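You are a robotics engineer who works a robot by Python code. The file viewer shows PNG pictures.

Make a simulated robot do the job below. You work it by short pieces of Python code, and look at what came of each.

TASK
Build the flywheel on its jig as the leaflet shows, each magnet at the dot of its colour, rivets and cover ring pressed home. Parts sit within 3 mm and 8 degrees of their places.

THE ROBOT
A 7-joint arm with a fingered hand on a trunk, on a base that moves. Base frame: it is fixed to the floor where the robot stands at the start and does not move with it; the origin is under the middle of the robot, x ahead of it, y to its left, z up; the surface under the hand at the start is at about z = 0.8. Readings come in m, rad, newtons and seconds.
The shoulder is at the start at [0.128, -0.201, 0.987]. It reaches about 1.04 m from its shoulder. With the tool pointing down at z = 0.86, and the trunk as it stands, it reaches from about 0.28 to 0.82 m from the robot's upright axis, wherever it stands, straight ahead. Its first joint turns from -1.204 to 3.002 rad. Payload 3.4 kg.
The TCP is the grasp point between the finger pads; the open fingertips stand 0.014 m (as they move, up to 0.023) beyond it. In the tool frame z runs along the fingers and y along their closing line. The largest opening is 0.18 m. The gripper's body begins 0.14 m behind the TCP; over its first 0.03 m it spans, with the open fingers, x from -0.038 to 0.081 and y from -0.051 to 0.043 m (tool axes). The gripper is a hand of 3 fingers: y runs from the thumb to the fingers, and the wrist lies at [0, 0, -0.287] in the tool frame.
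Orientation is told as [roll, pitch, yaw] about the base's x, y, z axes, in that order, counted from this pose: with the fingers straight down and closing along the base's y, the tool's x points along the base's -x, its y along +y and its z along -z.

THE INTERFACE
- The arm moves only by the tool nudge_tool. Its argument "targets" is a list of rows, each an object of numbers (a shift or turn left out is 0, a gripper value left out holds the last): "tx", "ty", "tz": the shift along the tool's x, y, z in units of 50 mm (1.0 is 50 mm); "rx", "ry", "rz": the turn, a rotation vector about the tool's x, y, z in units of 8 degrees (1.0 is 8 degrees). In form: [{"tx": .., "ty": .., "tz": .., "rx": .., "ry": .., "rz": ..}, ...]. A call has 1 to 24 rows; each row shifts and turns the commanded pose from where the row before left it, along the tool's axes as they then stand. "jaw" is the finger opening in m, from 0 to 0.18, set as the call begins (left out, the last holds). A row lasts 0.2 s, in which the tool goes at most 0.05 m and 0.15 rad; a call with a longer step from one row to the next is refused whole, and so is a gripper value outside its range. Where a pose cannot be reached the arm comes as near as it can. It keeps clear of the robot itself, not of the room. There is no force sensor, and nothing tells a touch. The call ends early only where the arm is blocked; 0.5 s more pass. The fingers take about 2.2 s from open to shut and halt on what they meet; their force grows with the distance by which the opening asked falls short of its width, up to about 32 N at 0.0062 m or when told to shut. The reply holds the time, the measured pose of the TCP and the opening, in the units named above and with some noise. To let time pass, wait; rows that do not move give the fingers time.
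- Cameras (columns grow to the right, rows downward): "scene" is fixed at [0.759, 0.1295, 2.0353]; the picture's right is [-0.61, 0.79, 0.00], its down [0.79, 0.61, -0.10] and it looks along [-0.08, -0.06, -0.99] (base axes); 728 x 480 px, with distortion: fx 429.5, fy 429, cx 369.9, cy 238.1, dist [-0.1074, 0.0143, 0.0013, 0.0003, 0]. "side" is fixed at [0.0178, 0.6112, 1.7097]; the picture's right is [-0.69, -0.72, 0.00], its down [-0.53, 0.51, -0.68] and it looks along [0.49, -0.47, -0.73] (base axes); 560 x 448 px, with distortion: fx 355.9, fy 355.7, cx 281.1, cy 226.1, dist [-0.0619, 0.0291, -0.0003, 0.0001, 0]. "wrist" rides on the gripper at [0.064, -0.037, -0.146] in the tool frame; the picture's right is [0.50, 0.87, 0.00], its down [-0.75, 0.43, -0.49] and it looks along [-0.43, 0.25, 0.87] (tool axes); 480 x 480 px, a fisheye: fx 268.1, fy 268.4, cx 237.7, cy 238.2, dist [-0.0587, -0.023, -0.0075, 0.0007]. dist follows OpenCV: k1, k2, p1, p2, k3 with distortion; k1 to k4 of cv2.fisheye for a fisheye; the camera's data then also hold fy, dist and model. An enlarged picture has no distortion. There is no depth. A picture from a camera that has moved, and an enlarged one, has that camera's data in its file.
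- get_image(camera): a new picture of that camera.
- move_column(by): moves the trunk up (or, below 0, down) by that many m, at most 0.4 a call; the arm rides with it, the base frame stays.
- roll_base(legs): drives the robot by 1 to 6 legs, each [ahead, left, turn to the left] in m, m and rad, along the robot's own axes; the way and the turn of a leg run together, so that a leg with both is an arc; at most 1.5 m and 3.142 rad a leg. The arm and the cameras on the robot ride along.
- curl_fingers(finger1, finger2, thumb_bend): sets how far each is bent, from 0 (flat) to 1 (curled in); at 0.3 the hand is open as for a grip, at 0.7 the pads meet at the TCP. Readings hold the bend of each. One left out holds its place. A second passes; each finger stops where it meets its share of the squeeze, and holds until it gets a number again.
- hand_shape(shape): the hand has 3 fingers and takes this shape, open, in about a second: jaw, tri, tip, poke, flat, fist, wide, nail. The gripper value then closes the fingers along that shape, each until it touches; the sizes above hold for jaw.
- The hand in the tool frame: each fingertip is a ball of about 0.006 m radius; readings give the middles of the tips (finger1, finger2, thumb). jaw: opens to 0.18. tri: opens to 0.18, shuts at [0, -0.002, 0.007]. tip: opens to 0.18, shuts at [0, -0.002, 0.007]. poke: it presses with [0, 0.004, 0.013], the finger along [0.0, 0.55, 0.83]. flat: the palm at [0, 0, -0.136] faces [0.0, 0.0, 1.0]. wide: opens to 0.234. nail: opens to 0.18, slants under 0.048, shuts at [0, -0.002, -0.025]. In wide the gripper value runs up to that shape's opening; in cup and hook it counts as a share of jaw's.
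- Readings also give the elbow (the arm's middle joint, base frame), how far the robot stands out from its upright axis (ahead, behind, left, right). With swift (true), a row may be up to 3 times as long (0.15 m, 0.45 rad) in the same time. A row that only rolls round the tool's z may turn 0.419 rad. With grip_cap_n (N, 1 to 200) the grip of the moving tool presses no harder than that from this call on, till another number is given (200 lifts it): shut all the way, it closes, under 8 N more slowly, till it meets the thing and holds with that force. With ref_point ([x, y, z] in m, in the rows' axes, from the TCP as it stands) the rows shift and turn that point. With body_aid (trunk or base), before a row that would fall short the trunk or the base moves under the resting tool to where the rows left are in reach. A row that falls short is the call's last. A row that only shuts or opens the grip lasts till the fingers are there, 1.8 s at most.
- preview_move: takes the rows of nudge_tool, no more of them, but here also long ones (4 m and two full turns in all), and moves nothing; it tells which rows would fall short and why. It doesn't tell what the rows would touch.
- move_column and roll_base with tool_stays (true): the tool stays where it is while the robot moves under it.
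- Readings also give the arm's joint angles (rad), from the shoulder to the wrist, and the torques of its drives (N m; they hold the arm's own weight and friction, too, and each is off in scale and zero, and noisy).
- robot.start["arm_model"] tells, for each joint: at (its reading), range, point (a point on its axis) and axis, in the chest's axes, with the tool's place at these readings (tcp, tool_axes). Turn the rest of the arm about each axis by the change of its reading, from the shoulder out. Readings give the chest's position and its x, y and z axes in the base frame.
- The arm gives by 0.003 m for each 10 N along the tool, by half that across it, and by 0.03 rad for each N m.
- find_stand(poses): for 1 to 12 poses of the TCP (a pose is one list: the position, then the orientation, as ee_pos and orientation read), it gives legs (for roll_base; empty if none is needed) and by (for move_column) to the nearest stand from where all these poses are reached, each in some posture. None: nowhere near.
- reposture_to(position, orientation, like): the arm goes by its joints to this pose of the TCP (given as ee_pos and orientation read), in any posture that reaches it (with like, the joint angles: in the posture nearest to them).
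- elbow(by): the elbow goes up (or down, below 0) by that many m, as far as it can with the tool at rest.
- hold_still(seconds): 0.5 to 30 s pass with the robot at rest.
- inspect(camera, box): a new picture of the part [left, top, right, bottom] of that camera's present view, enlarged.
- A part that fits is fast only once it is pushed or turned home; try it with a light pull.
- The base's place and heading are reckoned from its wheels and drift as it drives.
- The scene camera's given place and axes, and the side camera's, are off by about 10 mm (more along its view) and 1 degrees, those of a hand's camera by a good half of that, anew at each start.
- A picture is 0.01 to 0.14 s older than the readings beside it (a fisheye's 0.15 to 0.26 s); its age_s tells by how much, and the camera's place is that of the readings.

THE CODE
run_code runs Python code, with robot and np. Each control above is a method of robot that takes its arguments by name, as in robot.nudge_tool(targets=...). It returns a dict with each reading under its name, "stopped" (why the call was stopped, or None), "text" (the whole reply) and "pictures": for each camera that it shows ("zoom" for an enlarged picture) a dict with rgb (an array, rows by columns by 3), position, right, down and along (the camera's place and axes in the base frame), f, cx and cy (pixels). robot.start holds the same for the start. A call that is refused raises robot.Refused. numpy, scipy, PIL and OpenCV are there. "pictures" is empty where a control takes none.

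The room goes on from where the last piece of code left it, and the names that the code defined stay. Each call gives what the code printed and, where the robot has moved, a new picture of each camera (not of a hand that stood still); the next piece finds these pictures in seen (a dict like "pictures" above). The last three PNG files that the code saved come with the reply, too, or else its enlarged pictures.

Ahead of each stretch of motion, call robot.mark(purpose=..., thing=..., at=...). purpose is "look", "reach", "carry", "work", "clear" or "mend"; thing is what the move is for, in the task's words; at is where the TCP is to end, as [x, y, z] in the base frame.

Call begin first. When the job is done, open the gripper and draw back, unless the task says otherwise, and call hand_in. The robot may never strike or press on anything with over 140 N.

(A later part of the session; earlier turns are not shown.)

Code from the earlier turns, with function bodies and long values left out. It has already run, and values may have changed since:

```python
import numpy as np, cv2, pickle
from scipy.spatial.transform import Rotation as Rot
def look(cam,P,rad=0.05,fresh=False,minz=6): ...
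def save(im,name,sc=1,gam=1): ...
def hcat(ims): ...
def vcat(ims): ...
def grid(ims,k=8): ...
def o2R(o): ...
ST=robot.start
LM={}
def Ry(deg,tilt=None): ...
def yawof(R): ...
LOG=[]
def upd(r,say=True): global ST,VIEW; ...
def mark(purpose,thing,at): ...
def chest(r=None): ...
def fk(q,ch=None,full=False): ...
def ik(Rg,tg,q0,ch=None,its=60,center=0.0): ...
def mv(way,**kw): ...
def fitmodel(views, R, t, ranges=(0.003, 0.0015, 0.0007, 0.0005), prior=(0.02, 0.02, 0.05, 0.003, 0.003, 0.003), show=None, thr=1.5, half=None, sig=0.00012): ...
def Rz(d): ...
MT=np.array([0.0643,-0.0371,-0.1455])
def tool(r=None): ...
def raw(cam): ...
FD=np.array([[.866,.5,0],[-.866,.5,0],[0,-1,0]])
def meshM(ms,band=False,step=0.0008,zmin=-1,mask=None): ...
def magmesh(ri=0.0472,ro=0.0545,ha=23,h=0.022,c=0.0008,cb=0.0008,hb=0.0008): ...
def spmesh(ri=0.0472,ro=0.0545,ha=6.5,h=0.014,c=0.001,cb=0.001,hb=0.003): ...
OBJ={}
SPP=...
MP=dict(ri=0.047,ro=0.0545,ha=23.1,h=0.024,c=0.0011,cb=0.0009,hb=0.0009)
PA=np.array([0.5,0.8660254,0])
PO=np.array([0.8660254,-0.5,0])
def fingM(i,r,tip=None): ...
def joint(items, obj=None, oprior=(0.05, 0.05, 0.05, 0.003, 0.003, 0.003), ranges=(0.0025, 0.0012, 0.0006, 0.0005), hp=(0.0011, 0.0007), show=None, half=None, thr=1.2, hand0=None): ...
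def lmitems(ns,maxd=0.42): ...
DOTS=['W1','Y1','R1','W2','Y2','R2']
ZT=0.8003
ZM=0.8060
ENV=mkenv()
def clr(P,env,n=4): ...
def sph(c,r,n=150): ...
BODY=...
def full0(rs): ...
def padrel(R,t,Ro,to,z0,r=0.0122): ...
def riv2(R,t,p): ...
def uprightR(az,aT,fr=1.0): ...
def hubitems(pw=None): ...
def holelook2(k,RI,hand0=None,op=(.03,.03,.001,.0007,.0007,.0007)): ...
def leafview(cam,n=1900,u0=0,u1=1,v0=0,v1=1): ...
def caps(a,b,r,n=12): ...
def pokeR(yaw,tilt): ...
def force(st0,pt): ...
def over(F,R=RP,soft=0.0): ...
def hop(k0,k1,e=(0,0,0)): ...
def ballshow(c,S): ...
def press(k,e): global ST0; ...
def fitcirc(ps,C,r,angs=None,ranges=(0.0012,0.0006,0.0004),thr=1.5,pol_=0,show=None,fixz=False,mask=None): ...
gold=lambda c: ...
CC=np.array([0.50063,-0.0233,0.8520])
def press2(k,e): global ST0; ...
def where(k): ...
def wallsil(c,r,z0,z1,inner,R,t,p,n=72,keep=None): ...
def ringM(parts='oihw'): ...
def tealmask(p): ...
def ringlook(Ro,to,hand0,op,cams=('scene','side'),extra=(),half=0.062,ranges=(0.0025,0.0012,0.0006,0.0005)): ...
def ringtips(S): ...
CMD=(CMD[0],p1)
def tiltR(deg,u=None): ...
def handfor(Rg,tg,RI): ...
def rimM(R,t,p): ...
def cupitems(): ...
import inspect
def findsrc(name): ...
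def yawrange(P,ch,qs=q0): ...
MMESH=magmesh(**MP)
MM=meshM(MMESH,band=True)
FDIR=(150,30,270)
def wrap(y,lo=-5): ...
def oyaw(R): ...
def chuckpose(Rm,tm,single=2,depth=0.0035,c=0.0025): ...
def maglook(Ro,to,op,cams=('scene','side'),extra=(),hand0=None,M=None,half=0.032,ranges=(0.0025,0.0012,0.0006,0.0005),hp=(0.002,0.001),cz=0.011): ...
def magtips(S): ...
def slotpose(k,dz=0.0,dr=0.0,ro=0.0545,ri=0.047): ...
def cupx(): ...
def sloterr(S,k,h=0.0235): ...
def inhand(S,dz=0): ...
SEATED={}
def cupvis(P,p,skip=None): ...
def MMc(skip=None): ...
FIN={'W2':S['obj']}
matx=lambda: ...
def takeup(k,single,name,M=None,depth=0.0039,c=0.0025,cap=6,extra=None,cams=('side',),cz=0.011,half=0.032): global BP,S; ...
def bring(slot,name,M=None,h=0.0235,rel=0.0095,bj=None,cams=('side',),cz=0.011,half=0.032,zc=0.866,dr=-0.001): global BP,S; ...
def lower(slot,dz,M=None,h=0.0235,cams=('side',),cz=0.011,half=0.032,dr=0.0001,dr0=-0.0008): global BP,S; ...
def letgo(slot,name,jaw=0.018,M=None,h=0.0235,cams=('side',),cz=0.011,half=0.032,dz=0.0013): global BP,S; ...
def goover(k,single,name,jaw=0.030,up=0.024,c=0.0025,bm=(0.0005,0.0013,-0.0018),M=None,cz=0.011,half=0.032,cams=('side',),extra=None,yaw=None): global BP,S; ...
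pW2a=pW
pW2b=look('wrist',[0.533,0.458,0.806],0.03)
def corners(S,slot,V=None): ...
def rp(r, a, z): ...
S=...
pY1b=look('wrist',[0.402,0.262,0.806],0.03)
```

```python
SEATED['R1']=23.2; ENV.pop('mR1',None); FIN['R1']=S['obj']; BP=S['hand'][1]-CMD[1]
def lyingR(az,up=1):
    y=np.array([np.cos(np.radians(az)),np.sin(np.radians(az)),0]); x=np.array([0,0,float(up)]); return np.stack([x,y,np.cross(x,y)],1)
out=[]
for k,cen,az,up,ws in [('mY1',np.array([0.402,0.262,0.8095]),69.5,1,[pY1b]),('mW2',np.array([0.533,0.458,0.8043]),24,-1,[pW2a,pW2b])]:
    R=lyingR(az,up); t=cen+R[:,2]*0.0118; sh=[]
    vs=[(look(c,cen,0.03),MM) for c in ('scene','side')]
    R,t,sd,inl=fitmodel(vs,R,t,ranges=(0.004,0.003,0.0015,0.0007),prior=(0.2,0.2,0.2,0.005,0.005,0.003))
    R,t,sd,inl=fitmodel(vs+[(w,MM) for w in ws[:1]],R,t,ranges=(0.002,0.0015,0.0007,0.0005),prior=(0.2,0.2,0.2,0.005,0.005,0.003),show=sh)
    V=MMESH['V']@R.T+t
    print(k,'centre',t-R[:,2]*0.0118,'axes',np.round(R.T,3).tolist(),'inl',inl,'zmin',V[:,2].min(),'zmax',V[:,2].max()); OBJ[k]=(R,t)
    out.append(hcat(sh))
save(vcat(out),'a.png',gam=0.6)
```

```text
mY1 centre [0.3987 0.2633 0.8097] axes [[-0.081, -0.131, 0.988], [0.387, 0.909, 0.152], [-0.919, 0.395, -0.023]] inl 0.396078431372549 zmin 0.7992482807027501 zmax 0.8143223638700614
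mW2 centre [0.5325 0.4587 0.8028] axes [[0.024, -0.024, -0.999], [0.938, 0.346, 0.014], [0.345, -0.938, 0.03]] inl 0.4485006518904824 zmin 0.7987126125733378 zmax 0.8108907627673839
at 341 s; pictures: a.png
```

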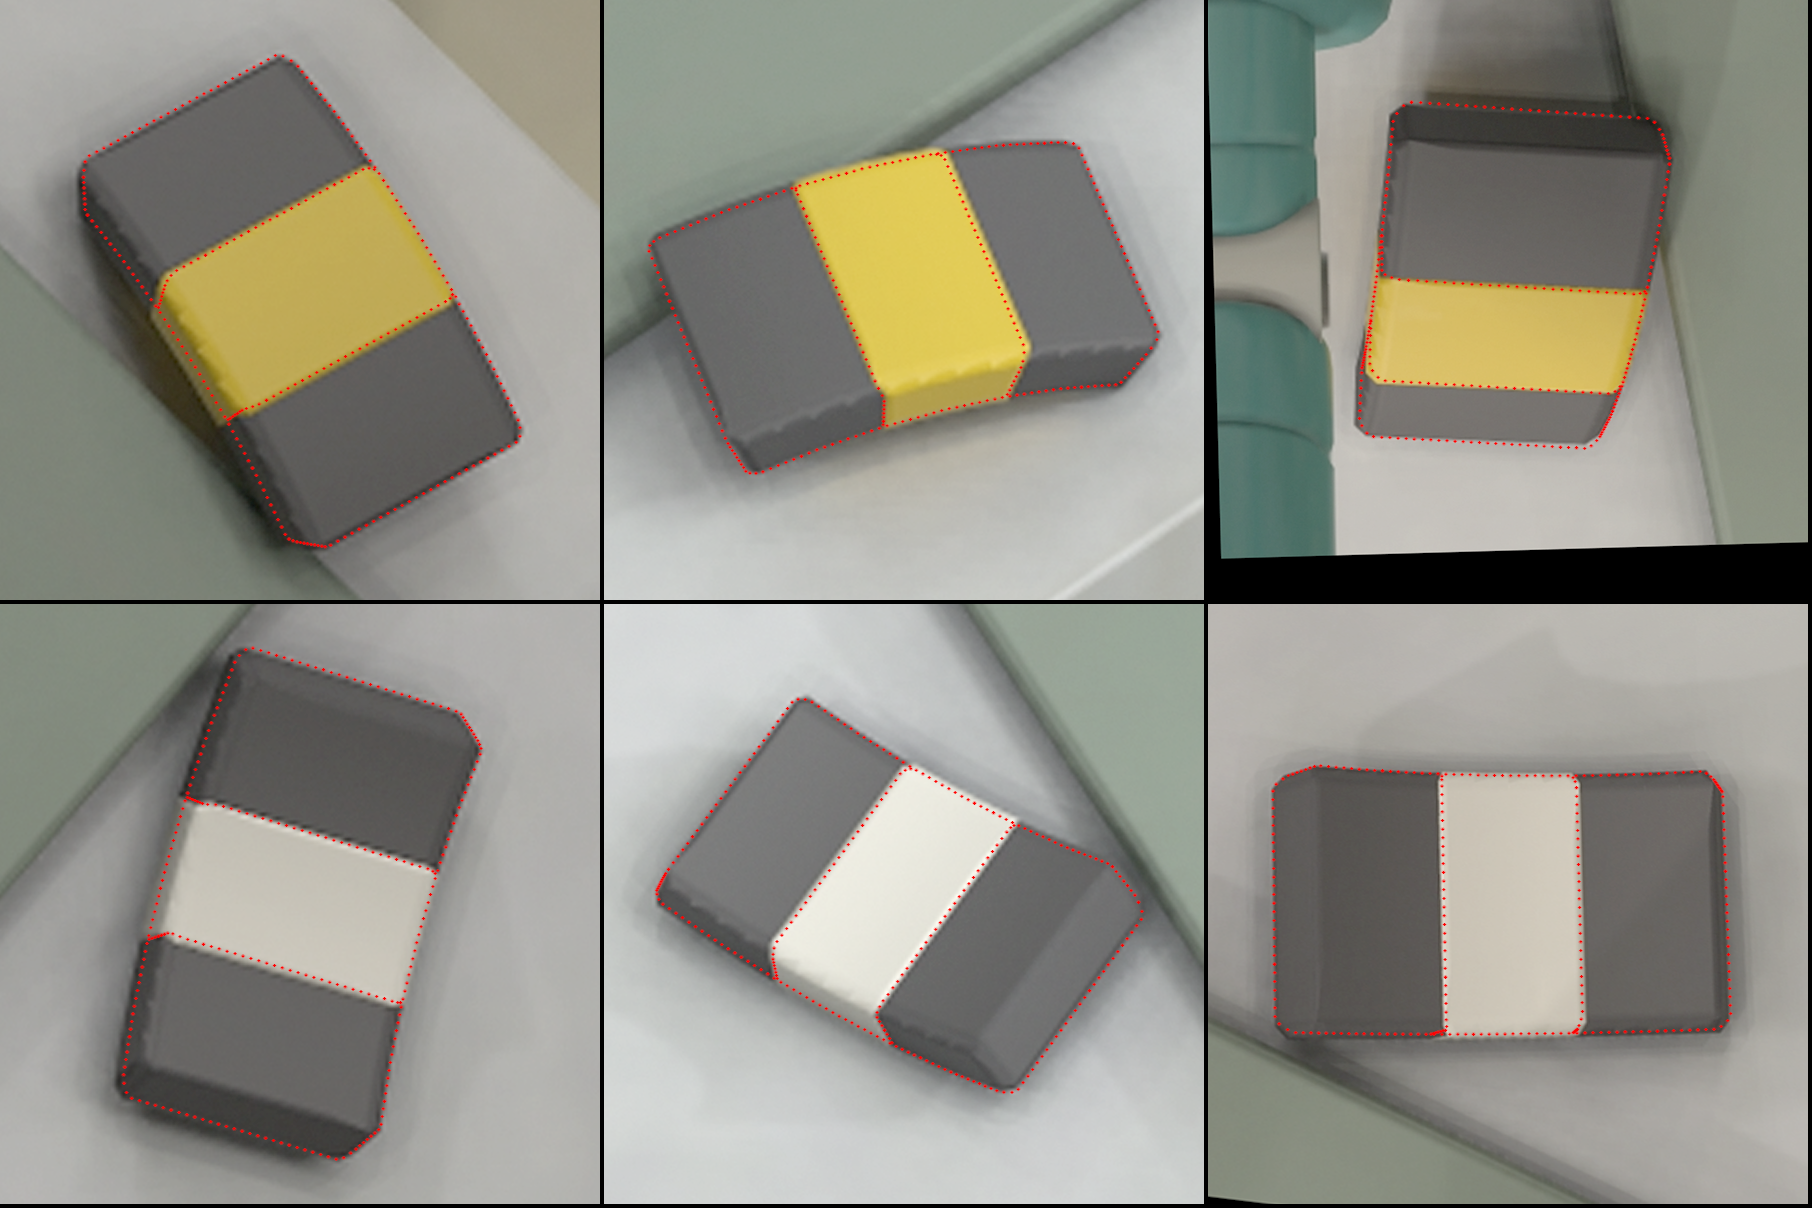

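```python
print(PA,PO,BODY.min(0),BODY.max(0),len(BODY))
D={}
for st,_ in LOG:
    if st['shape']!='jaw': D[(st['shape'],tuple(st['bend']))]=np.round(np.array(st['fingertips'])*1000).astype(int).tolist()
for k in list(D)[:14]: print(k,D[k])
B=sorted({(st['bend'][i],round(float(np.array(st['fingertips'][i])[:2]@[[0.866,0.5],[-0.866,0.5],[0,-1]][i])*1000),round(st['fingertips'][i][2]*1000)) for st,_ in LOG for i in range(3) if st['shape']=='jaw'})
print(B[::6],B[-5:])
```

```text
[0.5   0.866 0.   ] [ 0.866 -0.5    0.   ] [-0.0747 -0.075  -0.3617] [ 0.0879  0.0746 -0.1262] 696
('fingers', (0.65, 0.54, 0.65)) [[14, 9, 7], [-36, 21, 11], [0, -17, 7]]
('fingers', (0.65, 0.4, 0.65)) [[14, 9, 7], [-64, 37, 8], [0, -17, 7]]
('fingers', (0.65, 0.39, 0.65)) [[14, 9, 7], [-67, 39, 8], [0, -17, 7]]
('fingers', (0.65, 0.38, 0.67)) [[14, 10, 8], [-69, 40, 10], [-1, -15, 8]]
('fingers', (0.65, 0.36, 0.65)) [[16, 9, 6], [-72, 42, 9], [0, -18, 7]]
('fingers', (0.65, 0.31, 0.65)) [[16, 9, 6], [-83, 48, 7], [0, -18, 7]]
('fingers', (0.67, 0.3, 0.67)) [[10, 7, 8], [-83, 48, 8], [-1, -15, 8]]
('fingers', (0.66, 0.3, 0.66)) [[13, 8, 8], [-83, 48, 8], [0, -15, 7]]
('fingers', (0.65, 0.3, 0.65)) [[15, 10, 7], [-84, 48, 6], [0, -18, 8]]
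('fingers', (0.66, 0.3, 0.67)) [[13, 8, 7], [-83, 48, 8], [0, -15, 8]]
('fingers', (0.68, 0.3, 0.68)) [[9, 6, 8], [-83, 48, 8], [0, -11, 8]]
('fingers', (0.69, 0.3, 0.69)) [[7, 6, 8], [-84, 48, 6], [0, -9, 7]]
('fingers', (0.7, 0.3, 0.7)) [[6, 5, 7], [-84, 48, 6], [0, -6, 7]]
('fingers', (0.67, 0.3, 0.66)) [[10, 7, 7], [-84, 48, 6], [0, -13, 7]]
[(0.3, 94, 8), (0.31, 95, 8), (0.4, 74, 8), (0.48, 55, 7), (0.5, 51, 7), (0.58, 34, 9), (0.61, 27, 6), (0.63, 22, 7), (0.65, 16, 6), (0.66, 14, 6), (0.67, 13, 5), (0.68, 11, 6), (0.69, 7, 6), (0.69, 10, 6), (0.7, 8, 6)] [(0.7, 6, 7), (0.7, 7, 6), (0.7, 8, 6), (0.7, 8, 8), (0.7, 9, 7)]
at 341 s; pictures: none, as the robot has not moved
```

```python
B0=np.array(ST['robot x, y, heading']); ch0=chest(); q0=np.array(ST['joint angles'])
def chestat(x,y,hd,dz=0):
    D=Rz(hd-np.degrees(B0[2])); return (D@ch0[0],D@(ch0[1]-[B0[0],B0[1],0])+[x,y,dz])
def leanpose(phi,lean,P,r=0.027,third=2):
    # third finger toward azimuth phi (up when leaned); pinch line through P
    R=Ry(phi-FDIR[third]); e=np.array([np.cos(np.radians(phi)),np.sin(np.radians(phi)),0])
    R=Rot.from_rotvec(np.cross([0,0,1.],-e)*np.radians(lean)).as_matrix()@R
    return R,np.asarray(P)-R@(-FD[third]*r/2+[0,0,0.007])
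def chain(poses,ch,q):
    out=[]
    for R,t in poses:
        q,e,m=ik(R,np.array(t),q,ch,center=0.05,its=50); out.append((q,e,m))
    return out
vert={'W1':(0.55,-0.002,0.866),'Y2':(0.457,0.008,0.866),'cover':(0.57,-0.2065,0.815),'mY1':(0.395,0.265,0.813),'mW2':(0.533,0.458,0.815),'s1':(0.379,0.13,0.82),'s6':(0.80,0.545,0.82)}
for x,y,hd in [(0.096,0.086,30),(0.096,0.086,45),(0.096,0.2,20),(0.096,0.2,35),(0.096,0.3,10),(0.096,0.3,25),(0.05,0.3,25),(0.096,0.4,0),(0.05,0.4,10),(0.05,0.45,0)]:
    ch=chestat(x,y,hd); s=[]
    for k,p in vert.items():
        q,e,m=ik(Ry(170),np.array(p),q0,ch,center=0.05,its=70); s.append('%s %.2f/j%d%s'%(k,m[:6].min(),m[:6].argmin()+1,' X%.0f'%(e*1000) if e>0.001 else ''))
    print((x,y,hd),' '.join(s))
```

```text
(0.096, 0.086, 30) W1 0.22/j4 Y2 0.00/j4 X11 cover 0.37/j4 mY1 0.38/j4 mW2 0.54/j6 s1 0.01/j4 s6 0.00/j3 X89
(0.096, 0.086, 45) W1 0.11/j4 Y2 0.00/j4 X53 cover 0.11/j2 mY1 0.22/j4 mW2 0.54/j6 s1 0.00/j4 X54 s6 0.00/j4 X18
(0.096, 0.2, 20) W1 0.29/j4 Y2 0.02/j4 cover 0.58/j4 mY1 0.19/j4 mW2 0.56/j6 s1 0.00/j4 X42 s6 0.00/j3 X39
(0.096, 0.2, 35) W1 0.20/j4 Y2 0.00/j4 X24 cover 0.23/j2 mY1 0.03/j4 mW2 0.55/j6 s1 0.00/j4 X97 s6 0.48/j6
(0.096, 0.3, 10) W1 0.38/j6 Y2 0.16/j4 cover 0.54/j6 mY1 0.08/j4 mW2 0.57/j6 s1 0.00/j4 X39 s6 0.00/j4 X5
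(0.096, 0.3, 25) W1 0.34/j4 Y2 0.08/j4 cover 0.42/j2 mY1 0.00/j4 X26 mW2 0.55/j6 s1 0.00/j4 X87 s6 0.49/j6
(0.05, 0.3, 25) W1 0.43/j6 Y2 0.20/j4 cover 0.54/j2 mY1 0.03/j4 mW2 0.54/j6 s1 0.00/j4 X40 s6 0.34/j4
(0.096, 0.4, 0) W1 0.38/j6 Y2 0.37/j4 cover 0.50/j6 mY1 0.06/j4 mW2 0.57/j6 s1 0.01/j4 s6 0.16/j2
(0.05, 0.4, 10) W1 0.38/j6 Y2 0.42/j6 cover 0.52/j6 mY1 0.08/j4 mW2 0.55/j6 s1 0.05/j4 s6 0.26/j4
(0.05, 0.45, 0) W1 0.38/j6 Y2 0.38/j6 cover 0.50/j6 mY1 0.17/j4 mW2 0.56/j6 s1 0.19/j4 s6 0.00/j4 X7
at 341 s; pictures: none, as the robot has not moved
```

```python
def sdbox(R,c,h):
    def f(P):
        q=np.abs((P-c)@R)-h; return np.linalg.norm(np.maximum(q,0),axis=1)+np.minimum(q.max(1),0)
    return f
for k in ['s1','s2','s3','s4','s5','s6']:
    R,t=OBJ[k]; ENV[k]=sdbox(R,t-[0,0,0.0076],np.array([0.004,0.0062,0.0076]))
ENV['cup']=lambda P:np.hypot(np.maximum(np.hypot(P[:,0]-CC[0],P[:,1]-CC[1])-0.059,0),np.maximum(P[:,2]-0.860,0))
print(list(ENV),[LM[k] for k in ['k1','k2','k3','k4']] if not isinstance(LM['k1'],dict) else '')
def armpts(q,ch):
    R,t,P,A=fk(q,ch,True); el=P[3]; w=t-R[:,2]*0.287
    return np.vstack([sph(w+(el-w)*s,0.052,60) for s in np.linspace(0,1,8)]+[sph(w+A[5]*s,0.05,80) for s in (-0.03,0.03)]),el
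H27=full0([0.027,0.027,0.040])[::2]
E2={k:v for k,v in ENV.items() if k in ('table','mat','rack','plate','cup','leaf','s1','s2','s3','s4','s5','s6')}
res=[]
for bn,b in [('now',(0.096,0.086,0.17)),('left',(0.07,0.42,0))]:
    ch=chestat(*b)
    for P in [(0.56,0.40),(0.52,0.39),(0.47,0.385),(0.58,0.33),(0.47,0.50),(0.55,0.52),(0.62,0.55),(0.70,0.50),(0.68,0.6)]:
        z=(ZM if ENV['mat'](np.array([[*P,0.804]]))[0]<0 else ZT)+0.019
        for phi in (20,45,70,90,110):
            q,e,m=ik(*leanpose(phi,0,[*P,z]),q0,ch,center=0.05,its=40)
            for ln in (40,78):
                R,t=leanpose(phi,ln,[*P,z]); q,e,m=ik(R,t,q,ch,center=0.05,its=40)
            if e<0.001 and m.min()>0.05:
                A,el=armpts(q,ch); c=clr(np.vstack([H27@R.T+t,A]),E2,2)
                if c[0][0]>-1: print(bn,P,phi,'m%.2f/j%d'%(m.min(),m.argmin()+1),c,np.round(el,2))
```

```text
['table', 'mat', 'rack', 'plate', 'floor', 'wall', 'flange', 'boss', 'spindle', 'pin0', 'pin1', 's4', 's3', 's5', 's1', 's2', 's6', 'mY1', 'mW2', 'h0', 'h1', 'leaf', 'h2', 'h3', 'cup'] [array([0.6382, 0.3331, 0.8191]), array([0.6289, 0.2433, 0.8191]), array([0.6335, 0.2882, 0.8191]), array([0.6242, 0.1984, 0.8192])]
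now (0.56, 0.4) 70 m0.22/j5 [(0.0, 'cup'), (5.3, 'mat')] [ 0.43 -0.23  0.88]
now (0.56, 0.4) 90 m0.73/j2 [(0.0, 'cup'), (4.0, 'rack')] [ 0.42 -0.21  0.86]
now (0.52, 0.39) 90 m0.79/j4 [(-0.1, 's4'), (0.0, 'cup')] [ 0.43 -0.24  0.88]
now (0.52, 0.39) 110 m0.64/j2 [(-0.1, 's4'), (0.0, 'cup')] [ 0.43 -0.18  0.86]
now (0.47, 0.385) 90 m0.66/j4 [(5.3, 'mat'), (7.0, 'cup')] [ 0.51 -0.23  1.02]
now (0.47, 0.385) 110 m0.71/j2 [(0.0, 'cup'), (5.3, 'mat')] [ 0.42 -0.2   0.86]
now (0.58, 0.33) 70 m0.40/j5 [(0.0, 'cup'), (2.6, 'rack')] [ 0.42 -0.29  0.91]
now (0.47, 0.5) 90 m0.52/j2 [(-0.4, 'mat'), (5.3, 'table')] [ 0.51 -0.13  0.96]
now (0.55, 0.52) 90 m0.45/j2 [(0.0, 'cup'), (3.7, 'mat')] [ 0.44 -0.1   0.87]
now (0.62, 0.55) 70 m0.29/j5 [(0.0, 'cup'), (5.3, 'table')] [ 0.47 -0.07  0.91]
now (0.62, 0.55) 110 m0.10/j2 [(5.3, 'table'), (14.2, 'mat')] [0.47 0.03 0.95]
now (0.7, 0.5) 70 m0.44/j2 [(1.9, 'rack'), (5.3, 'table')] [ 0.52 -0.1   0.99]
now (0.7, 0.5) 90 m0.29/j2 [(0.0, 'cup'), (1.5, 'mat')] [ 0.46 -0.05  0.89]
now (0.68, 0.6) 70 m0.18/j2 [(5.3, 'table'), (13.0, 'mat')] [ 0.5  -0.    0.99]
left (0.56, 0.4) 45 m0.18/j4 [(5.3, 'mat'), (11.0, 'table')] [ 0.16 -0.1   0.91]
left (0.56, 0.4) 70 m0.47/j4 [(5.3, 'mat'), (9.2, 's4')] [ 0.21 -0.11  0.94]
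left (0.56, 0.4) 90 m0.75/j4 [(4.0, 'rack'), (5.3, 'mat')] [ 0.28 -0.1   0.96]
left (0.52, 0.39) 45 m0.11/j4 [(1.5, 's4'), (5.3, 'mat')] [ 0.11 -0.1   0.91]
left (0.52, 0.39) 70 m0.36/j4 [(5.3, 'mat'), (11.0, 'table')] [ 0.17 -0.13  0.96]
left (0.52, 0.39) 90 m0.62/j4 [(-0.1, 's4'), (5.3, 'mat')] [ 0.25 -0.12  0.98]
left (0.52, 0.39) 110 m0.79/j6 [(-0.1, 's4'), (5.3, 'mat')] [ 0.32 -0.08  0.96]
left (0.47, 0.385) 45 m0.06/j4 [(5.3, 'mat'), (6.8, 's4')] [ 0.04 -0.09  0.91]
left (0.47, 0.385) 90 m0.48/j4 [(5.3, 'mat'), (7.0, 'cup')] [ 0.22 -0.14  1.  ]
left (0.47, 0.385) 110 m0.77/j4 [(5.3, 'mat'), (10.2, 's3')] [ 0.29 -0.1   0.98]
left (0.58, 0.33) 45 m0.27/j4 [(-0.4, 's4'), (5.3, 'mat')] [ 0.17 -0.14  0.99]
left (0.58, 0.33) 70 m0.52/j4 [(0.0, 'cup'), (2.6, 'rack')] [ 0.2  -0.14  0.99]
left (0.47, 0.5) 70 m0.27/j4 [(-0.4, 'mat'), (5.3, 'table')] [ 0.29 -0.1   0.99]
left (0.47, 0.5) 90 m0.50/j4 [(-0.4, 'mat'), (5.3, 'table')] [ 0.27 -0.08  0.92]
left (0.47, 0.5) 110 m0.78/j4 [(-0.4, 'mat'), (5.3, 'table')] [ 0.33 -0.04  0.92]
left (0.55, 0.52) 70 m0.50/j4 [(1.1, 'mat'), (5.3, 'table')] [ 0.38 -0.07  1.04]
left (0.55, 0.52) 90 m0.74/j4 [(3.7, 'mat'), (5.3, 'table')] [ 0.31 -0.03  0.9 ]
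left (0.62, 0.55) 70 m0.70/j4 [(5.3, 'table'), (9.1, 's3')] [ 0.33 -0.02  0.89]
left (0.62, 0.55) 110 m0.76/j6 [(5.3, 'table'), (14.2, 'mat')] [0.42 0.08 0.91]
left (0.7, 0.5) 45 m0.21/j5 [(0.1, 's4'), (3.3, 'mat')] [ 0.32 -0.01  0.88]
left (0.7, 0.5) 90 m0.95/j2 [(1.5, 'mat'), (5.3, 'table')] [0.39 0.04 0.9 ]
left (0.68, 0.6) 70 m0.92/j4 [(5.3, 'table'), (9.2, 'rack')] [0.37 0.04 0.88]
left (0.68, 0.6) 90 m0.80/j2 [(5.3, 'table'), (6.6, 'rack')] [0.4  0.09 0.88]
left (0.68, 0.6) 110 m0.59/j2 [(5.3, 'table'), (30.7, 's6')] [0.46 0.17 0.93]
at 341 s; pictures: none, as the robot has not moved
```

```python
seen_=set()
for st,cm in LOG:
    R=o2R(st['orientation']); tl=np.degrees(np.arccos(-R[2,2]))
    if tl>35 and round(tl/5) not in seen_:
        seen_.add(round(tl/5)); print('tilt %.0f az %.0f'%(tl,np.degrees(np.arctan2(R[1,2],R[0,2]))),st['ee_pos'],'elbow',st['elbow'],st['joint angles'])
print(sorted({(tuple(np.round(st['chest position'],2)),round(st['chest axes'][0][2],2)) for st,_ in LOG}))
for x,y,dz in [(0.096,0.42,0.10),(0.096,0.42,0.16),(0.096,0.38,0.12),(0.08,0.42,0.12)]:
    ch=chestat(x,y,0,dz); s=[]
    for k,p in vert.items():
        q,e,m=ik(Ry(170),np.array(p),q0,ch,center=0.05,its=70); s.append('%s %.2f/j%d%s'%(k,m[:6].min(),m[:6].argmin()+1,' X%.0f'%(e*1000) if e>0.001 else ''))
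    print((x,y,dz),' '.join(s))
    for phi in (45,60,75):
        P=[0.56,0.40,ZM+0.019]; q,e,m=ik(*leanpose(phi,0,P),q0,ch,center=0.05,its=40)
        for ln in (20,40,60,78):
            R,t=leanpose(phi,ln,P); q,e,m=ik(R,t,q,ch,center=0.0,its=40)
        A,el=armpts(q,ch); print('   ',phi,'e%.0f m%.2f/j%d'%(e*1000,m.min(),m.argmin()+1),clr(np.vstack([H27@R.T+t,A]),E2,3),np.round(el,2))
```

```text
tilt 65 az 97 [0.6411, 0.3302, 0.8519] elbow [0.4829, -0.2316, 0.9555] [1.196, 0.389, -1.351, 1.436, -1.066, 0.763, 1.401]
[((np.float64(0.04), np.float64(-0.0), np.float64(1.13)), -0.14), ((np.float64(0.09), np.float64(0.08), np.float64(1.13)), -0.14), ((np.float64(0.14), np.float64(0.08), np.float64(1.12)), -0.15), ((np.float64(0.14), np.float64(0.08), np.float64(1.13)), -0.14), ((np.float64(0.14), np.float64(0.08), np.float64(1.14)), -0.14), ((np.float64(0.14), np.float64(0.08), np.float64(1.14)), -0.13), ((np.float64(0.15), np.float64(0.08), np.float64(1.12)), -0.16), ((np.float64(0.15), np.float64(0.08), np.float64(1.12)), -0.15), ((np.float64(0.15), np.float64(0.08), np.float64(1.13)), -0.15), ((np.float64(0.15), np.float64(0.08), np.float64(1.13)), -0.14), ((np.float64(0.15), np.float64(0.09), np.float64(1.13)), -0.14)]
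(0.096, 0.42, 0.1) W1 0.61/j6 Y2 0.43/j4 cover 0.74/j6 mY1 0.12/j4 mW2 0.64/j6 s1 0.10/j4 s6 0.18/j2
    45 e0 m0.01/j5 [(5.3, 'mat'), (11.0, 'table'), (15.1, 's4')] [ 0.15 -0.09  0.99]
    60 e0 m0.40/j5 [(5.3, 'mat'), (5.8, 's2'), (11.0, 'table')] [ 0.28 -0.12  1.09]
    75 e0 m0.66/j4 [(5.3, 'mat'), (8.4, 's4'), (11.0, 'table')] [ 0.22 -0.09  1.01]
(0.096, 0.42, 0.16) W1 0.74/j6 Y2 0.48/j4 cover 0.88/j6 mY1 0.20/j4 mW2 0.68/j6 s1 0.18/j4 s6 0.00/j4 X1
    45 e0 m0.00/j5 [(5.3, 'mat'), (11.0, 'table'), (15.1, 's4')] [ 0.15 -0.07  1.03]
    60 e0 m0.28/j5 [(5.3, 'mat'), (5.8, 's2'), (11.0, 'table')] [ 0.28 -0.1   1.11]
    75 e0 m0.82/j4 [(5.3, 'mat'), (8.4, 's4'), (11.0, 'table')] [ 0.21 -0.07  1.03]
(0.096, 0.38, 0.12) W1 0.64/j6 Y2 0.38/j4 cover 0.79/j6 mY1 0.17/j4 mW2 0.65/j6 s1 0.09/j4 s6 0.00/j2 X13
    45 e0 m0.01/j5 [(5.3, 'mat'), (11.0, 'table'), (15.1, 's4')] [ 0.15 -0.09  0.97]
    60 e0 m0.00/j5 [(5.3, 'mat'), (5.8, 's2'), (11.0, 'table')] [ 0.27 -0.14  1.05]
    75 e0 m0.71/j4 [(5.3, 'mat'), (8.4, 's4'), (11.0, 'table')] [ 0.22 -0.1   0.99]
(0.08, 0.42, 0.12) W1 0.65/j6 Y2 0.48/j4 cover 0.78/j6 mY1 0.19/j4 mW2 0.65/j6 s1 0.17/j4 s6 0.00/j4 X6
    45 e0 m0.02/j5 [(5.3, 'mat'), (11.0, 'table'), (15.1, 's4')] [ 0.15 -0.08  1.  ]
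    60 e0 m0.53/j5 [(5.3, 'mat'), (5.8, 's2'), (11.0, 'table')] [ 0.3  -0.11  1.11]
    75 e0 m0.75/j4 [(5.3, 'mat'), (8.4, 's4'), (11.0, 'table')] [ 0.21 -0.08  1.01]
at 341 s; pictures: none, as the robot has not moved
```

```python
mark('clear','red magnet',CMD[1]+[0,0,0.10])
upd(robot.move_column(by=0.10)); CMD=tool()
mark('reach','white magnet',[0.53,0.463,0.815])
r=upd(robot.roll_base(legs=[[0.0,0.334,-0.003]])); CMD=tool(); print(r['text'][:600])
```

```text
t=343.3 pos [ 0.4936 -0.0772  0.9636] yaw 174.19 | err mm [-0.5  1.1 99. ] mrad [ 1.4 -2.6  1.2] w 0.0164 stop None
   q [1.36, 0.946, -1.196, 2.133, -1.62, 1.763, -0.316] tips [[12.0, 7.0, 6.8], [-13.3, 7.5, 7.5], [-0.1, -15.0, 8.5]] bend [0.66, 0.66, 0.67]
t=346.1 pos [0.4926 0.2527 0.9638] yaw 174.13 | err mm [ -1.  329.9   0.2] mrad [-8.9  1.9 -1.1] w 0.0164 stop None
   q [1.363, 0.942, -1.196, 2.131, -1.62, 1.77, -0.311] tips [[12.0, 7.0, 6.8], [-13.3, 7.5, 7.5], [-0.1, -15.0, 8.5]] bend [0.66, 0.66, 0.67]
clock: 346.1
ee_pos: [0.4926, 0.2527, 0.9638]
orientation: [-0.019, 0.015, 3.039]
gripper_width: 0.0164
shape: jaw
bend: [0.66, 0.66, 0.67]
fingertips: [[0.012, 0.007, 0.0068], [-0.0133, 0.0075, 0.0075], [-0.0001, -0.015, 0.0085]]
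joint angles: [1.363, 0.942, -1.196, 2.131, -1.62, 1.77, -0.311]
joint torques: [17.66, 1.08, 8.65, 0.31, 0.71, 0.21, 0.12]
elbow: [0.3773, -0.0809, 1.1766]
trunk travel left (down, up): [-0.336, 0.206]
robot x, y, heading: [0.097, 0.4138, -0.001]
stands out: [0.501, 0.268, 0.256, 0.577]
chest position: [0.1146, 0.4082, 1.2288]
chest axes: [[0.9989, 0.0023, -0.0473],
at 346 s; pictures: scene, wrist, side
```

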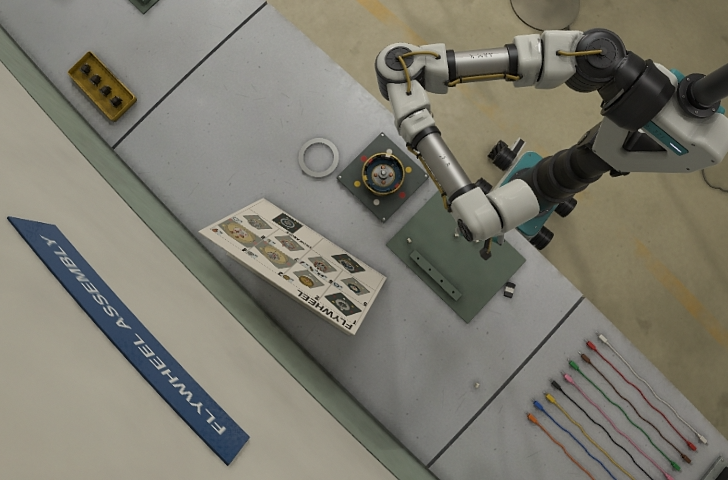

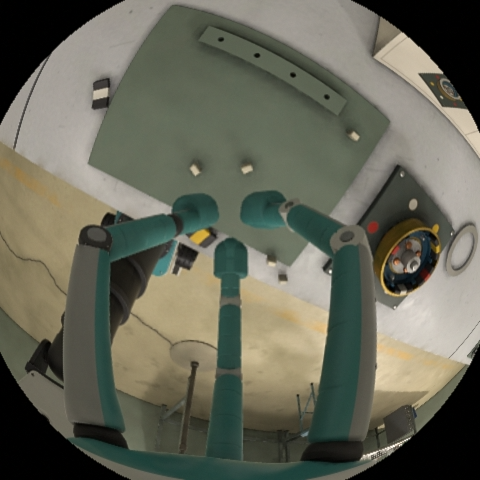

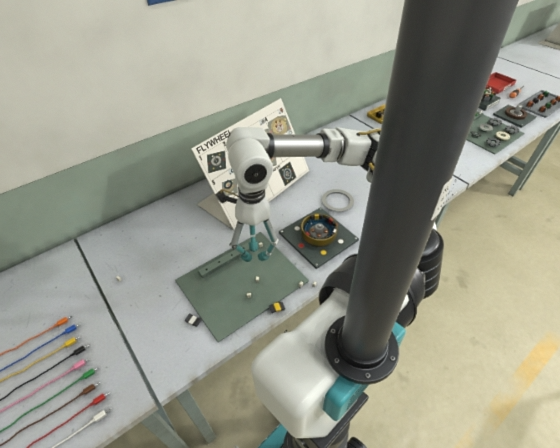

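```python
for c in ('scene','side','wrist'): raw(c)
SMESH=spmesh(**SPP); SM=meshM(SMESH)
sh=[]
def spitems(ks): return [(look('wrist',OBJ[k][1]-[0,0,0.007],0.014),SM,OBJ[k],0.0002) for k in ks]
items=lmitems(DOTS+['k1','k2','k3','k4'])+spitems(['s3','s4','s5','s2'])+[(look('wrist',CC,0.066),rimM,(np.eye(3),CC),0.0003)]
S=joint(items,None,hp=(0.01,0.006),ranges=(0.007,0.004,0.002,0.001,0.0006),show=sh)
R,t=S['hand']; R0_,t0_=tool(); print(S['fit'],np.round(S['dh']*1000,1),np.round(S['sd'][:6]*1000,2))
print(t,t0_,np.round(Rot.from_matrix(R@R0_.T).as_rotvec()*1000,1))
save(grid([cv2.resize(s,(320,320)) for s in sh],5),'a.png',gam=0.6)
```

```text
[(30, 0.13), (30, 0.15), (30, 0.11), (30, 0.12), (30, 0.12), (79, 0.09), (79, 0.05), (79, 0.04), (79, 0.13), (50, 0.12)] [ 0.4 -2.7 -1.7  0.5  1.3 -0.8] [0.4  0.87 0.15 0.15 0.07 0.08]
[0.4935 0.253  0.963 ] [0.4926 0.2527 0.9638] [ 2.  -2.9 -2. ]
at 346 s; pictures: a.png
```

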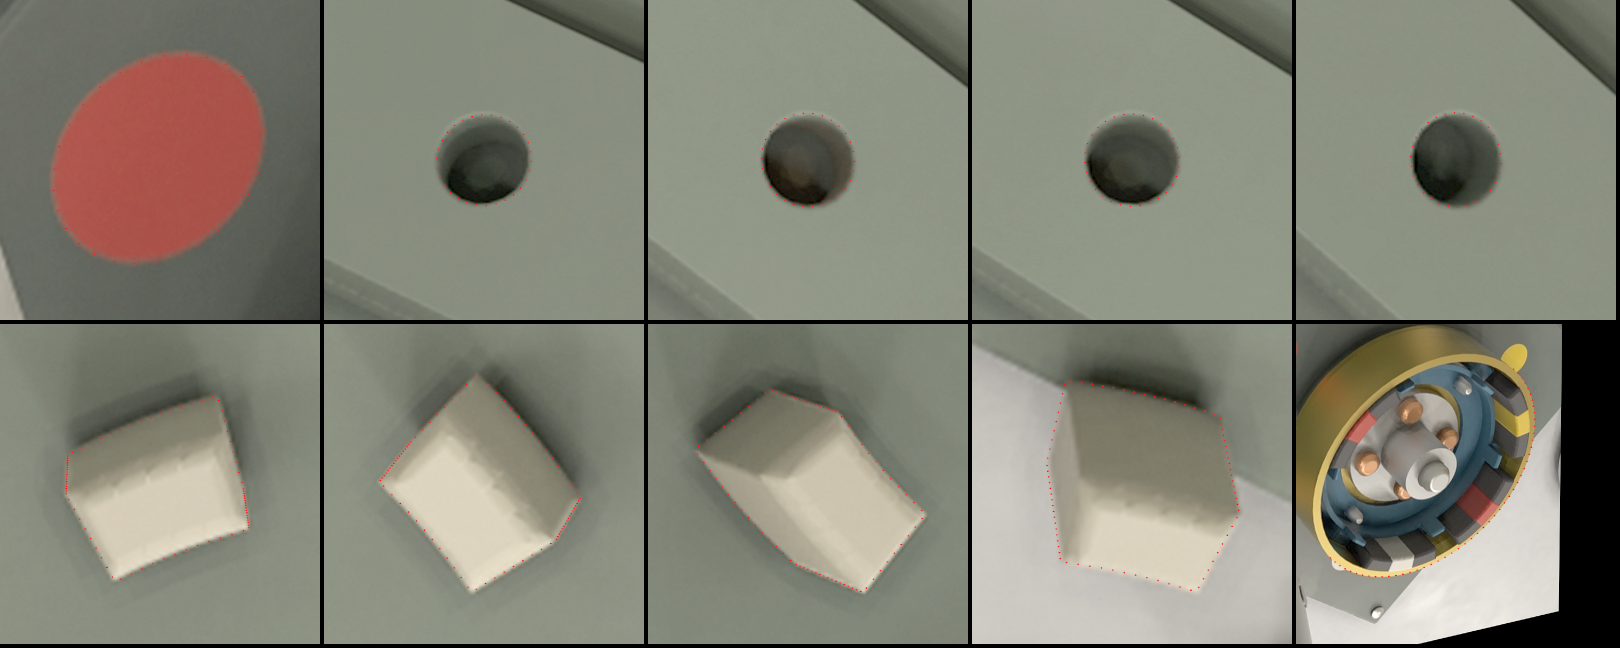

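```python
def azof(v): return np.degrees(np.arctan2(v[1],v[0]))
R,t=OBJ['mW2']; cen=t-R[:,2]*0.0118; cen[2]=ZT+0.00375
R=lyingR(azof(R[:,1])+180,-1); print(azof(R[:,2]))   # frame's z (future top) away from the mat
OBJ['mW2']=(R,cen+R[:,2]*0.0118)
def endpinch(Rm,tm,zb,d=0.005,r=0.030,lean=0):
    P=np.asarray(tm)-Rm[:,2]*d; P[2]=zb
    return leanpose(azof(Rm[:,2]),lean,P,r=r)
Rg,tg=endpinch(*OBJ['mW2'],ZT+0.0089); print(tg,yawof(Rg))
print(clr(full0([0.037]*3)@Rg.T+tg,{k:ENV[k] for k in ('table','mat','rack')}))
BP=np.array([0.0009,0.0005,-0.001])
mark('reach','white magnet',tg)
mv([(tg+[-0.005,-0.03,0.06],Rg),(tg+[0,0,0.020],Rg,0.6)],jaw=0.062,pad=3)
S=maglook(*OBJ['mW2'],(0.03,0.03,0.03,0.002,0.002,0.0003),cams=('side',),extra=(),hp=(0.002,0.002))
magtips(S)
```

```text
110.2236822640725
[0.525  0.4792 0.8162] -159.7763177359275
[(3.0, 'table'), (4.5, 'mat'), (114.6, 'rack')]
t=348.4 pos [0.5248 0.4777 0.839 ] yaw -159.51 | err mm [ 0.7 -1.   1.8] mrad [3.4 2.3 4.6] w 0.0609 stop None
   q [1.271, 0.314, -1.421, 1.726, -1.888, 1.655, -0.553] tips [[32.0, 19.1, 8.2], [-32.4, 18.5, 7.2], [-0.1, -37.7, 8.4]] bend [0.56, 0.56, 0.57]
[(238, 0.09), (221, 0.2)] [ 0.2  0.1 -0.4 -0.6  1.9 -3.5] sd [12.75 10.17  4.2   0.21  0.11  0.29]
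thing [0.5275 0.47   0.8041] yaw 109.48 tilt(x,y) -20.59 53.45 | hand [0.524  0.479  0.8347] -159.58 bias [-0.0001  0.0003 -0.0025] in tool [0.0001 0.0098 0.0305]
['r 43.9 tan -32.4 h -10.3', 'r 41.7 tan 32.0 h -9.0', 'r 27.3 tan -1.0 h 46.9']
at 348 s; pictures: scene, wrist, side, a.png
```

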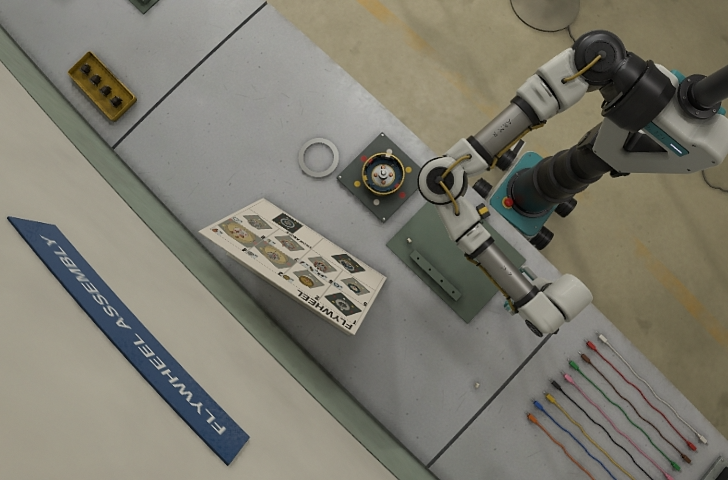

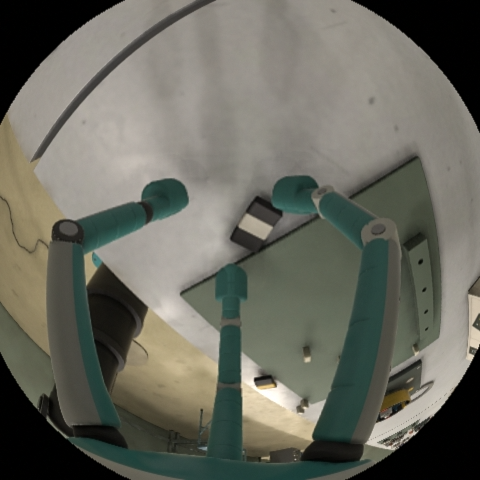

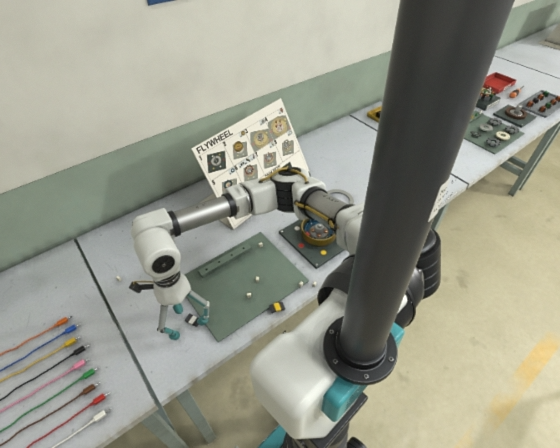

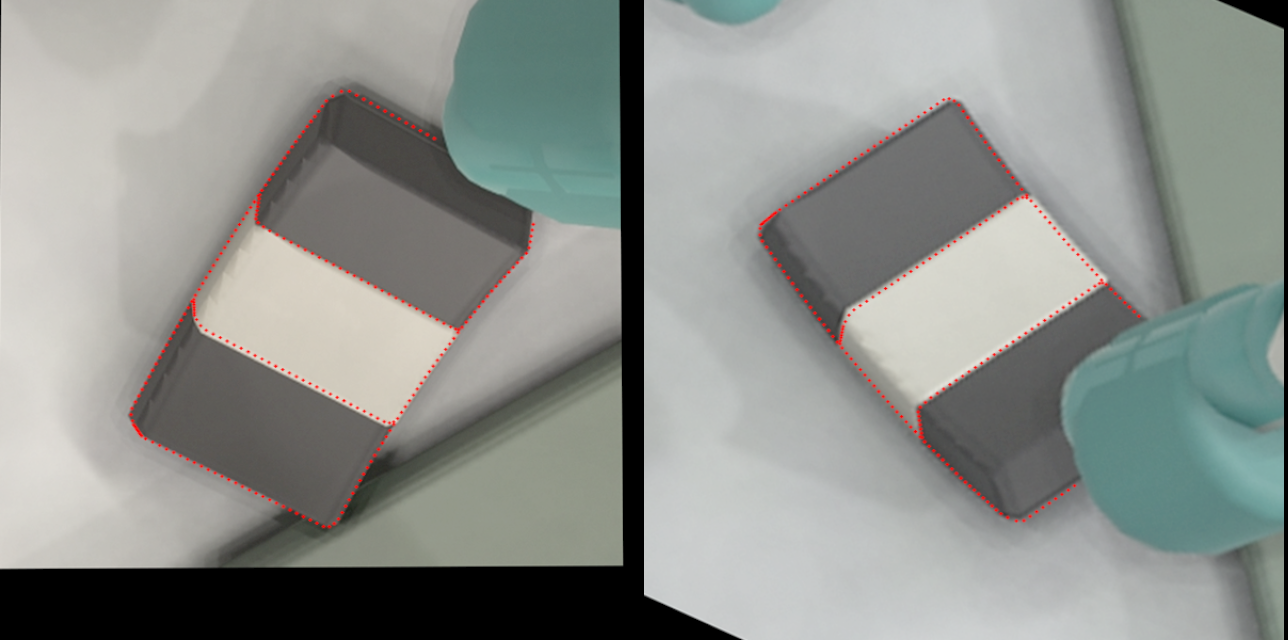

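```python
print([ (round(st['clock'],1),st['ee_pos']) for st,_ in LOG[-2:]], [robot.get_image(camera='wrist')['pictures']['wrist']['position'][2] for _ in range(3)], tool()[1]+tool()[0]@MT)
Rm,tm=S['obj']
for h in (0.0235,0.024,0.0244):
  for ha in (23.1,23.4):
    mp=dict(MP,h=h,ha=ha); M=meshM(magmesh(**mp),band=True)
    S1=joint([(look('wrist',tm-Rm[:,2]*0.012,0.032),M,'obj')],(Rm,tm*[1,1,0]+[0,0,ZT+0.00375]),oprior=(0.03,0.03,0.03,0.002,0.002,0.0001),hp=(0.002,0.003),ranges=(0.0012,0.0006,0.0005))
    print(h,ha,S1['fit'],S1['hand'][1],np.round(S1['obj'][0][2],3))
sh=[]
items=lmitems(['k1','k2','k3','k4'])+spitems(['s4','s3'])
S1=joint(items,None,hp=(0.003,0.003),ranges=(0.003,0.002,0.001,0.0006),show=sh); print(S1['fit'],S1['hand'][1],np.round(S1['dh']*1000,1),np.round(S1['sd'][:6]*1000,2))
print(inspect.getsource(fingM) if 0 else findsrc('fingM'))
```

```text
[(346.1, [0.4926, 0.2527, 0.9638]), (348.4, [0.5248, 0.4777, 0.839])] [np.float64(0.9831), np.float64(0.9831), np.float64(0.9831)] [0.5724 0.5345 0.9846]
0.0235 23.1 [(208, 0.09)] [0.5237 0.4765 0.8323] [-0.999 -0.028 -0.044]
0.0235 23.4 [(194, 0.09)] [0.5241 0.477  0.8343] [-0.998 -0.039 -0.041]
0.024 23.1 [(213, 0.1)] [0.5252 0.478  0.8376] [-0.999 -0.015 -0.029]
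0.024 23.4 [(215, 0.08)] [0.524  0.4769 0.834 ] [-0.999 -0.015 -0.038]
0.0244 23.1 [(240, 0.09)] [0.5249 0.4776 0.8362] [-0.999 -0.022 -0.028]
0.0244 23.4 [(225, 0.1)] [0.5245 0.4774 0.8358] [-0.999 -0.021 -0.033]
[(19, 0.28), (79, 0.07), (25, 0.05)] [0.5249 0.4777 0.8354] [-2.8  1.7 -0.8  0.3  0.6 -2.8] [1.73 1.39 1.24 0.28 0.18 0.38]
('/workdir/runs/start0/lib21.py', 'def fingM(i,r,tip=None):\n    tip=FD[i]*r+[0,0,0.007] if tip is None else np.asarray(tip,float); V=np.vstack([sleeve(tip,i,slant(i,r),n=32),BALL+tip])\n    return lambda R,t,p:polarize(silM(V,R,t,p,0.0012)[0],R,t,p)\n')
at 348 s; pictures: 1955_zoom.png, 1956_zoom.png, 1957_zoom.png
```

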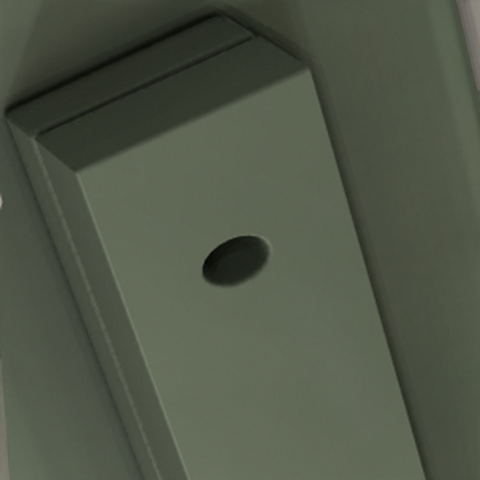

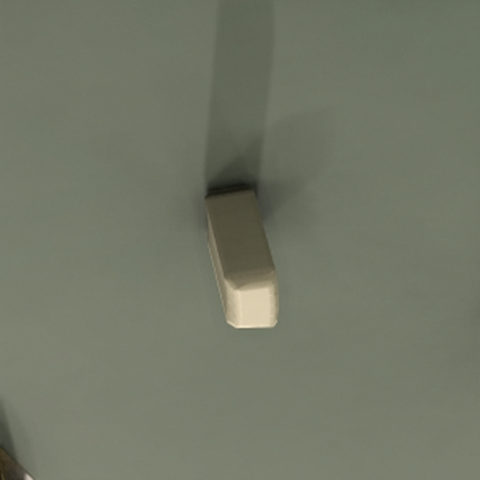

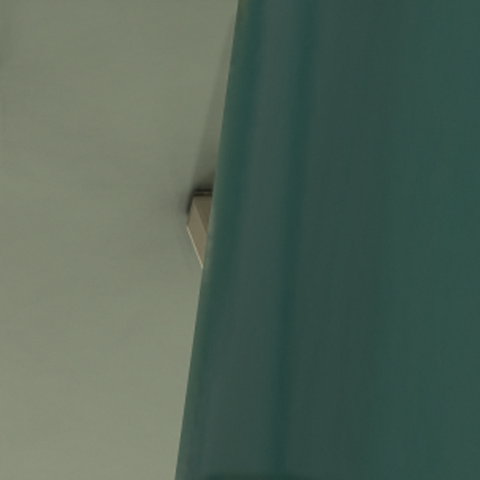

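```python
MP['h']=0.024; MP['ha']=23.2; MMESH=magmesh(**MP); MM=meshM(MMESH,band=True)
S=joint([(look('wrist',tm-Rm[:,2]*0.012,0.032),MM,'obj')],(Rm,tm*[1,1,0]+[0,0,ZT+0.00375]),oprior=(0.03,0.03,0.03,0.002,0.002,0.0001),hp=(0.002,0.0005),ranges=(0.0012,0.0006,0.0005),hand0=np.array([0.5246,0.4778,0.8356]))
print(S['fit'],S['hand'][1],S['obj'][1],azof(S['obj'][0][:,2]))
OBJ['mW2']=S['obj']; BP=S['hand'][1]-CMD[1]; print(BP)
Rg,tg=endpinch(*OBJ['mW2'],ZT+0.0088,d=0.0052)
mark('reach','white magnet',tg)
mv([(tg+[0,0,0.008],Rg,0.4),(tg,Rg,0.2)],pad=2,cap=9)
def lylook(Ro,to,op=(0.05,0.05,0.05,0.002,0.002,0.001),cams=('side',),hp=(0.002,0.001),**kw):
    S=maglook(Ro,to,op,cams=cams,hand0=CMD[1]+BP,hp=hp,**kw); R,t=S['hand']; Ro,to=S['obj']
    tp=np.array(ST['fingertips'])@R.T+t; b=(tp-to)@Ro+[0.05075,0,0]
    print('magnet x',np.round(Ro[:,0],3),'z',np.round(Ro[:,2],3),'in tool z',np.round(R.T@Ro[:,2],3),'y',np.round(R.T@Ro[:,1],3))
    ha=np.radians(23.2)
    print(['end r %.1f gap %.1f h %.1f | z %.1f'%((x[0]*np.cos(ha)+abs(x[1])*np.sin(ha))*1000,(abs(x[1])*np.cos(ha)-x[0]*np.sin(ha))*1000-6,x[2]*1000,(p[2]-ZT)*1000) for x,p in zip(b[:2],tp[:2])])
    return S
S=lylook(*OBJ['mW2'],op=(0.01,0.01,0.01,0.001,0.001,0.0003),cams=())
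```

```text
[(238, 0.07)] [0.5246 0.4779 0.8359] [0.5276 0.4686 0.804 ] 111.3055748211924
[ 0.0005 -0.0008 -0.0013]
t=349.4 pos [0.5235 0.4776 0.819 ] yaw -158.59 | err mm [-0.  -0.9  1.6] mrad [1.9 0.7 1.7] w 0.0609 stop None
   q [1.25, 0.314, -1.443, 1.712, -1.916, 1.627, -0.576] tips [[32.0, 19.1, 8.2], [-32.4, 18.5, 7.2], [-0.1, -37.7, 8.4]] bend [0.56, 0.56, 0.57]
[(256, 0.09)] [-0.1 -0.   0.1  0.6  1.5 -0.6] sd [8.11 7.63 4.06 0.71 0.71 0.29]
thing [0.5276 0.4677 0.8039] yaw 109.66 tilt(x,y) -20.69 53.42 | hand [0.524  0.4786 0.8179] -158.60 bias [0.0005 0.     0.0005] in tool [-0.0006  0.0114  0.014 ]
magnet x [ 0.031 -0.006 -1.   ] z [-0.361  0.932 -0.017] in tool z [ 0.004 -1.     0.019] y [-1.    -0.003  0.025]
['end r 55.2 gap 6.0 h -7.6 | z 9.3', 'end r 52.3 gap 6.0 h -7.3 | z 10.3']
at 349 s; pictures: scene, wrist, side, a.png
```

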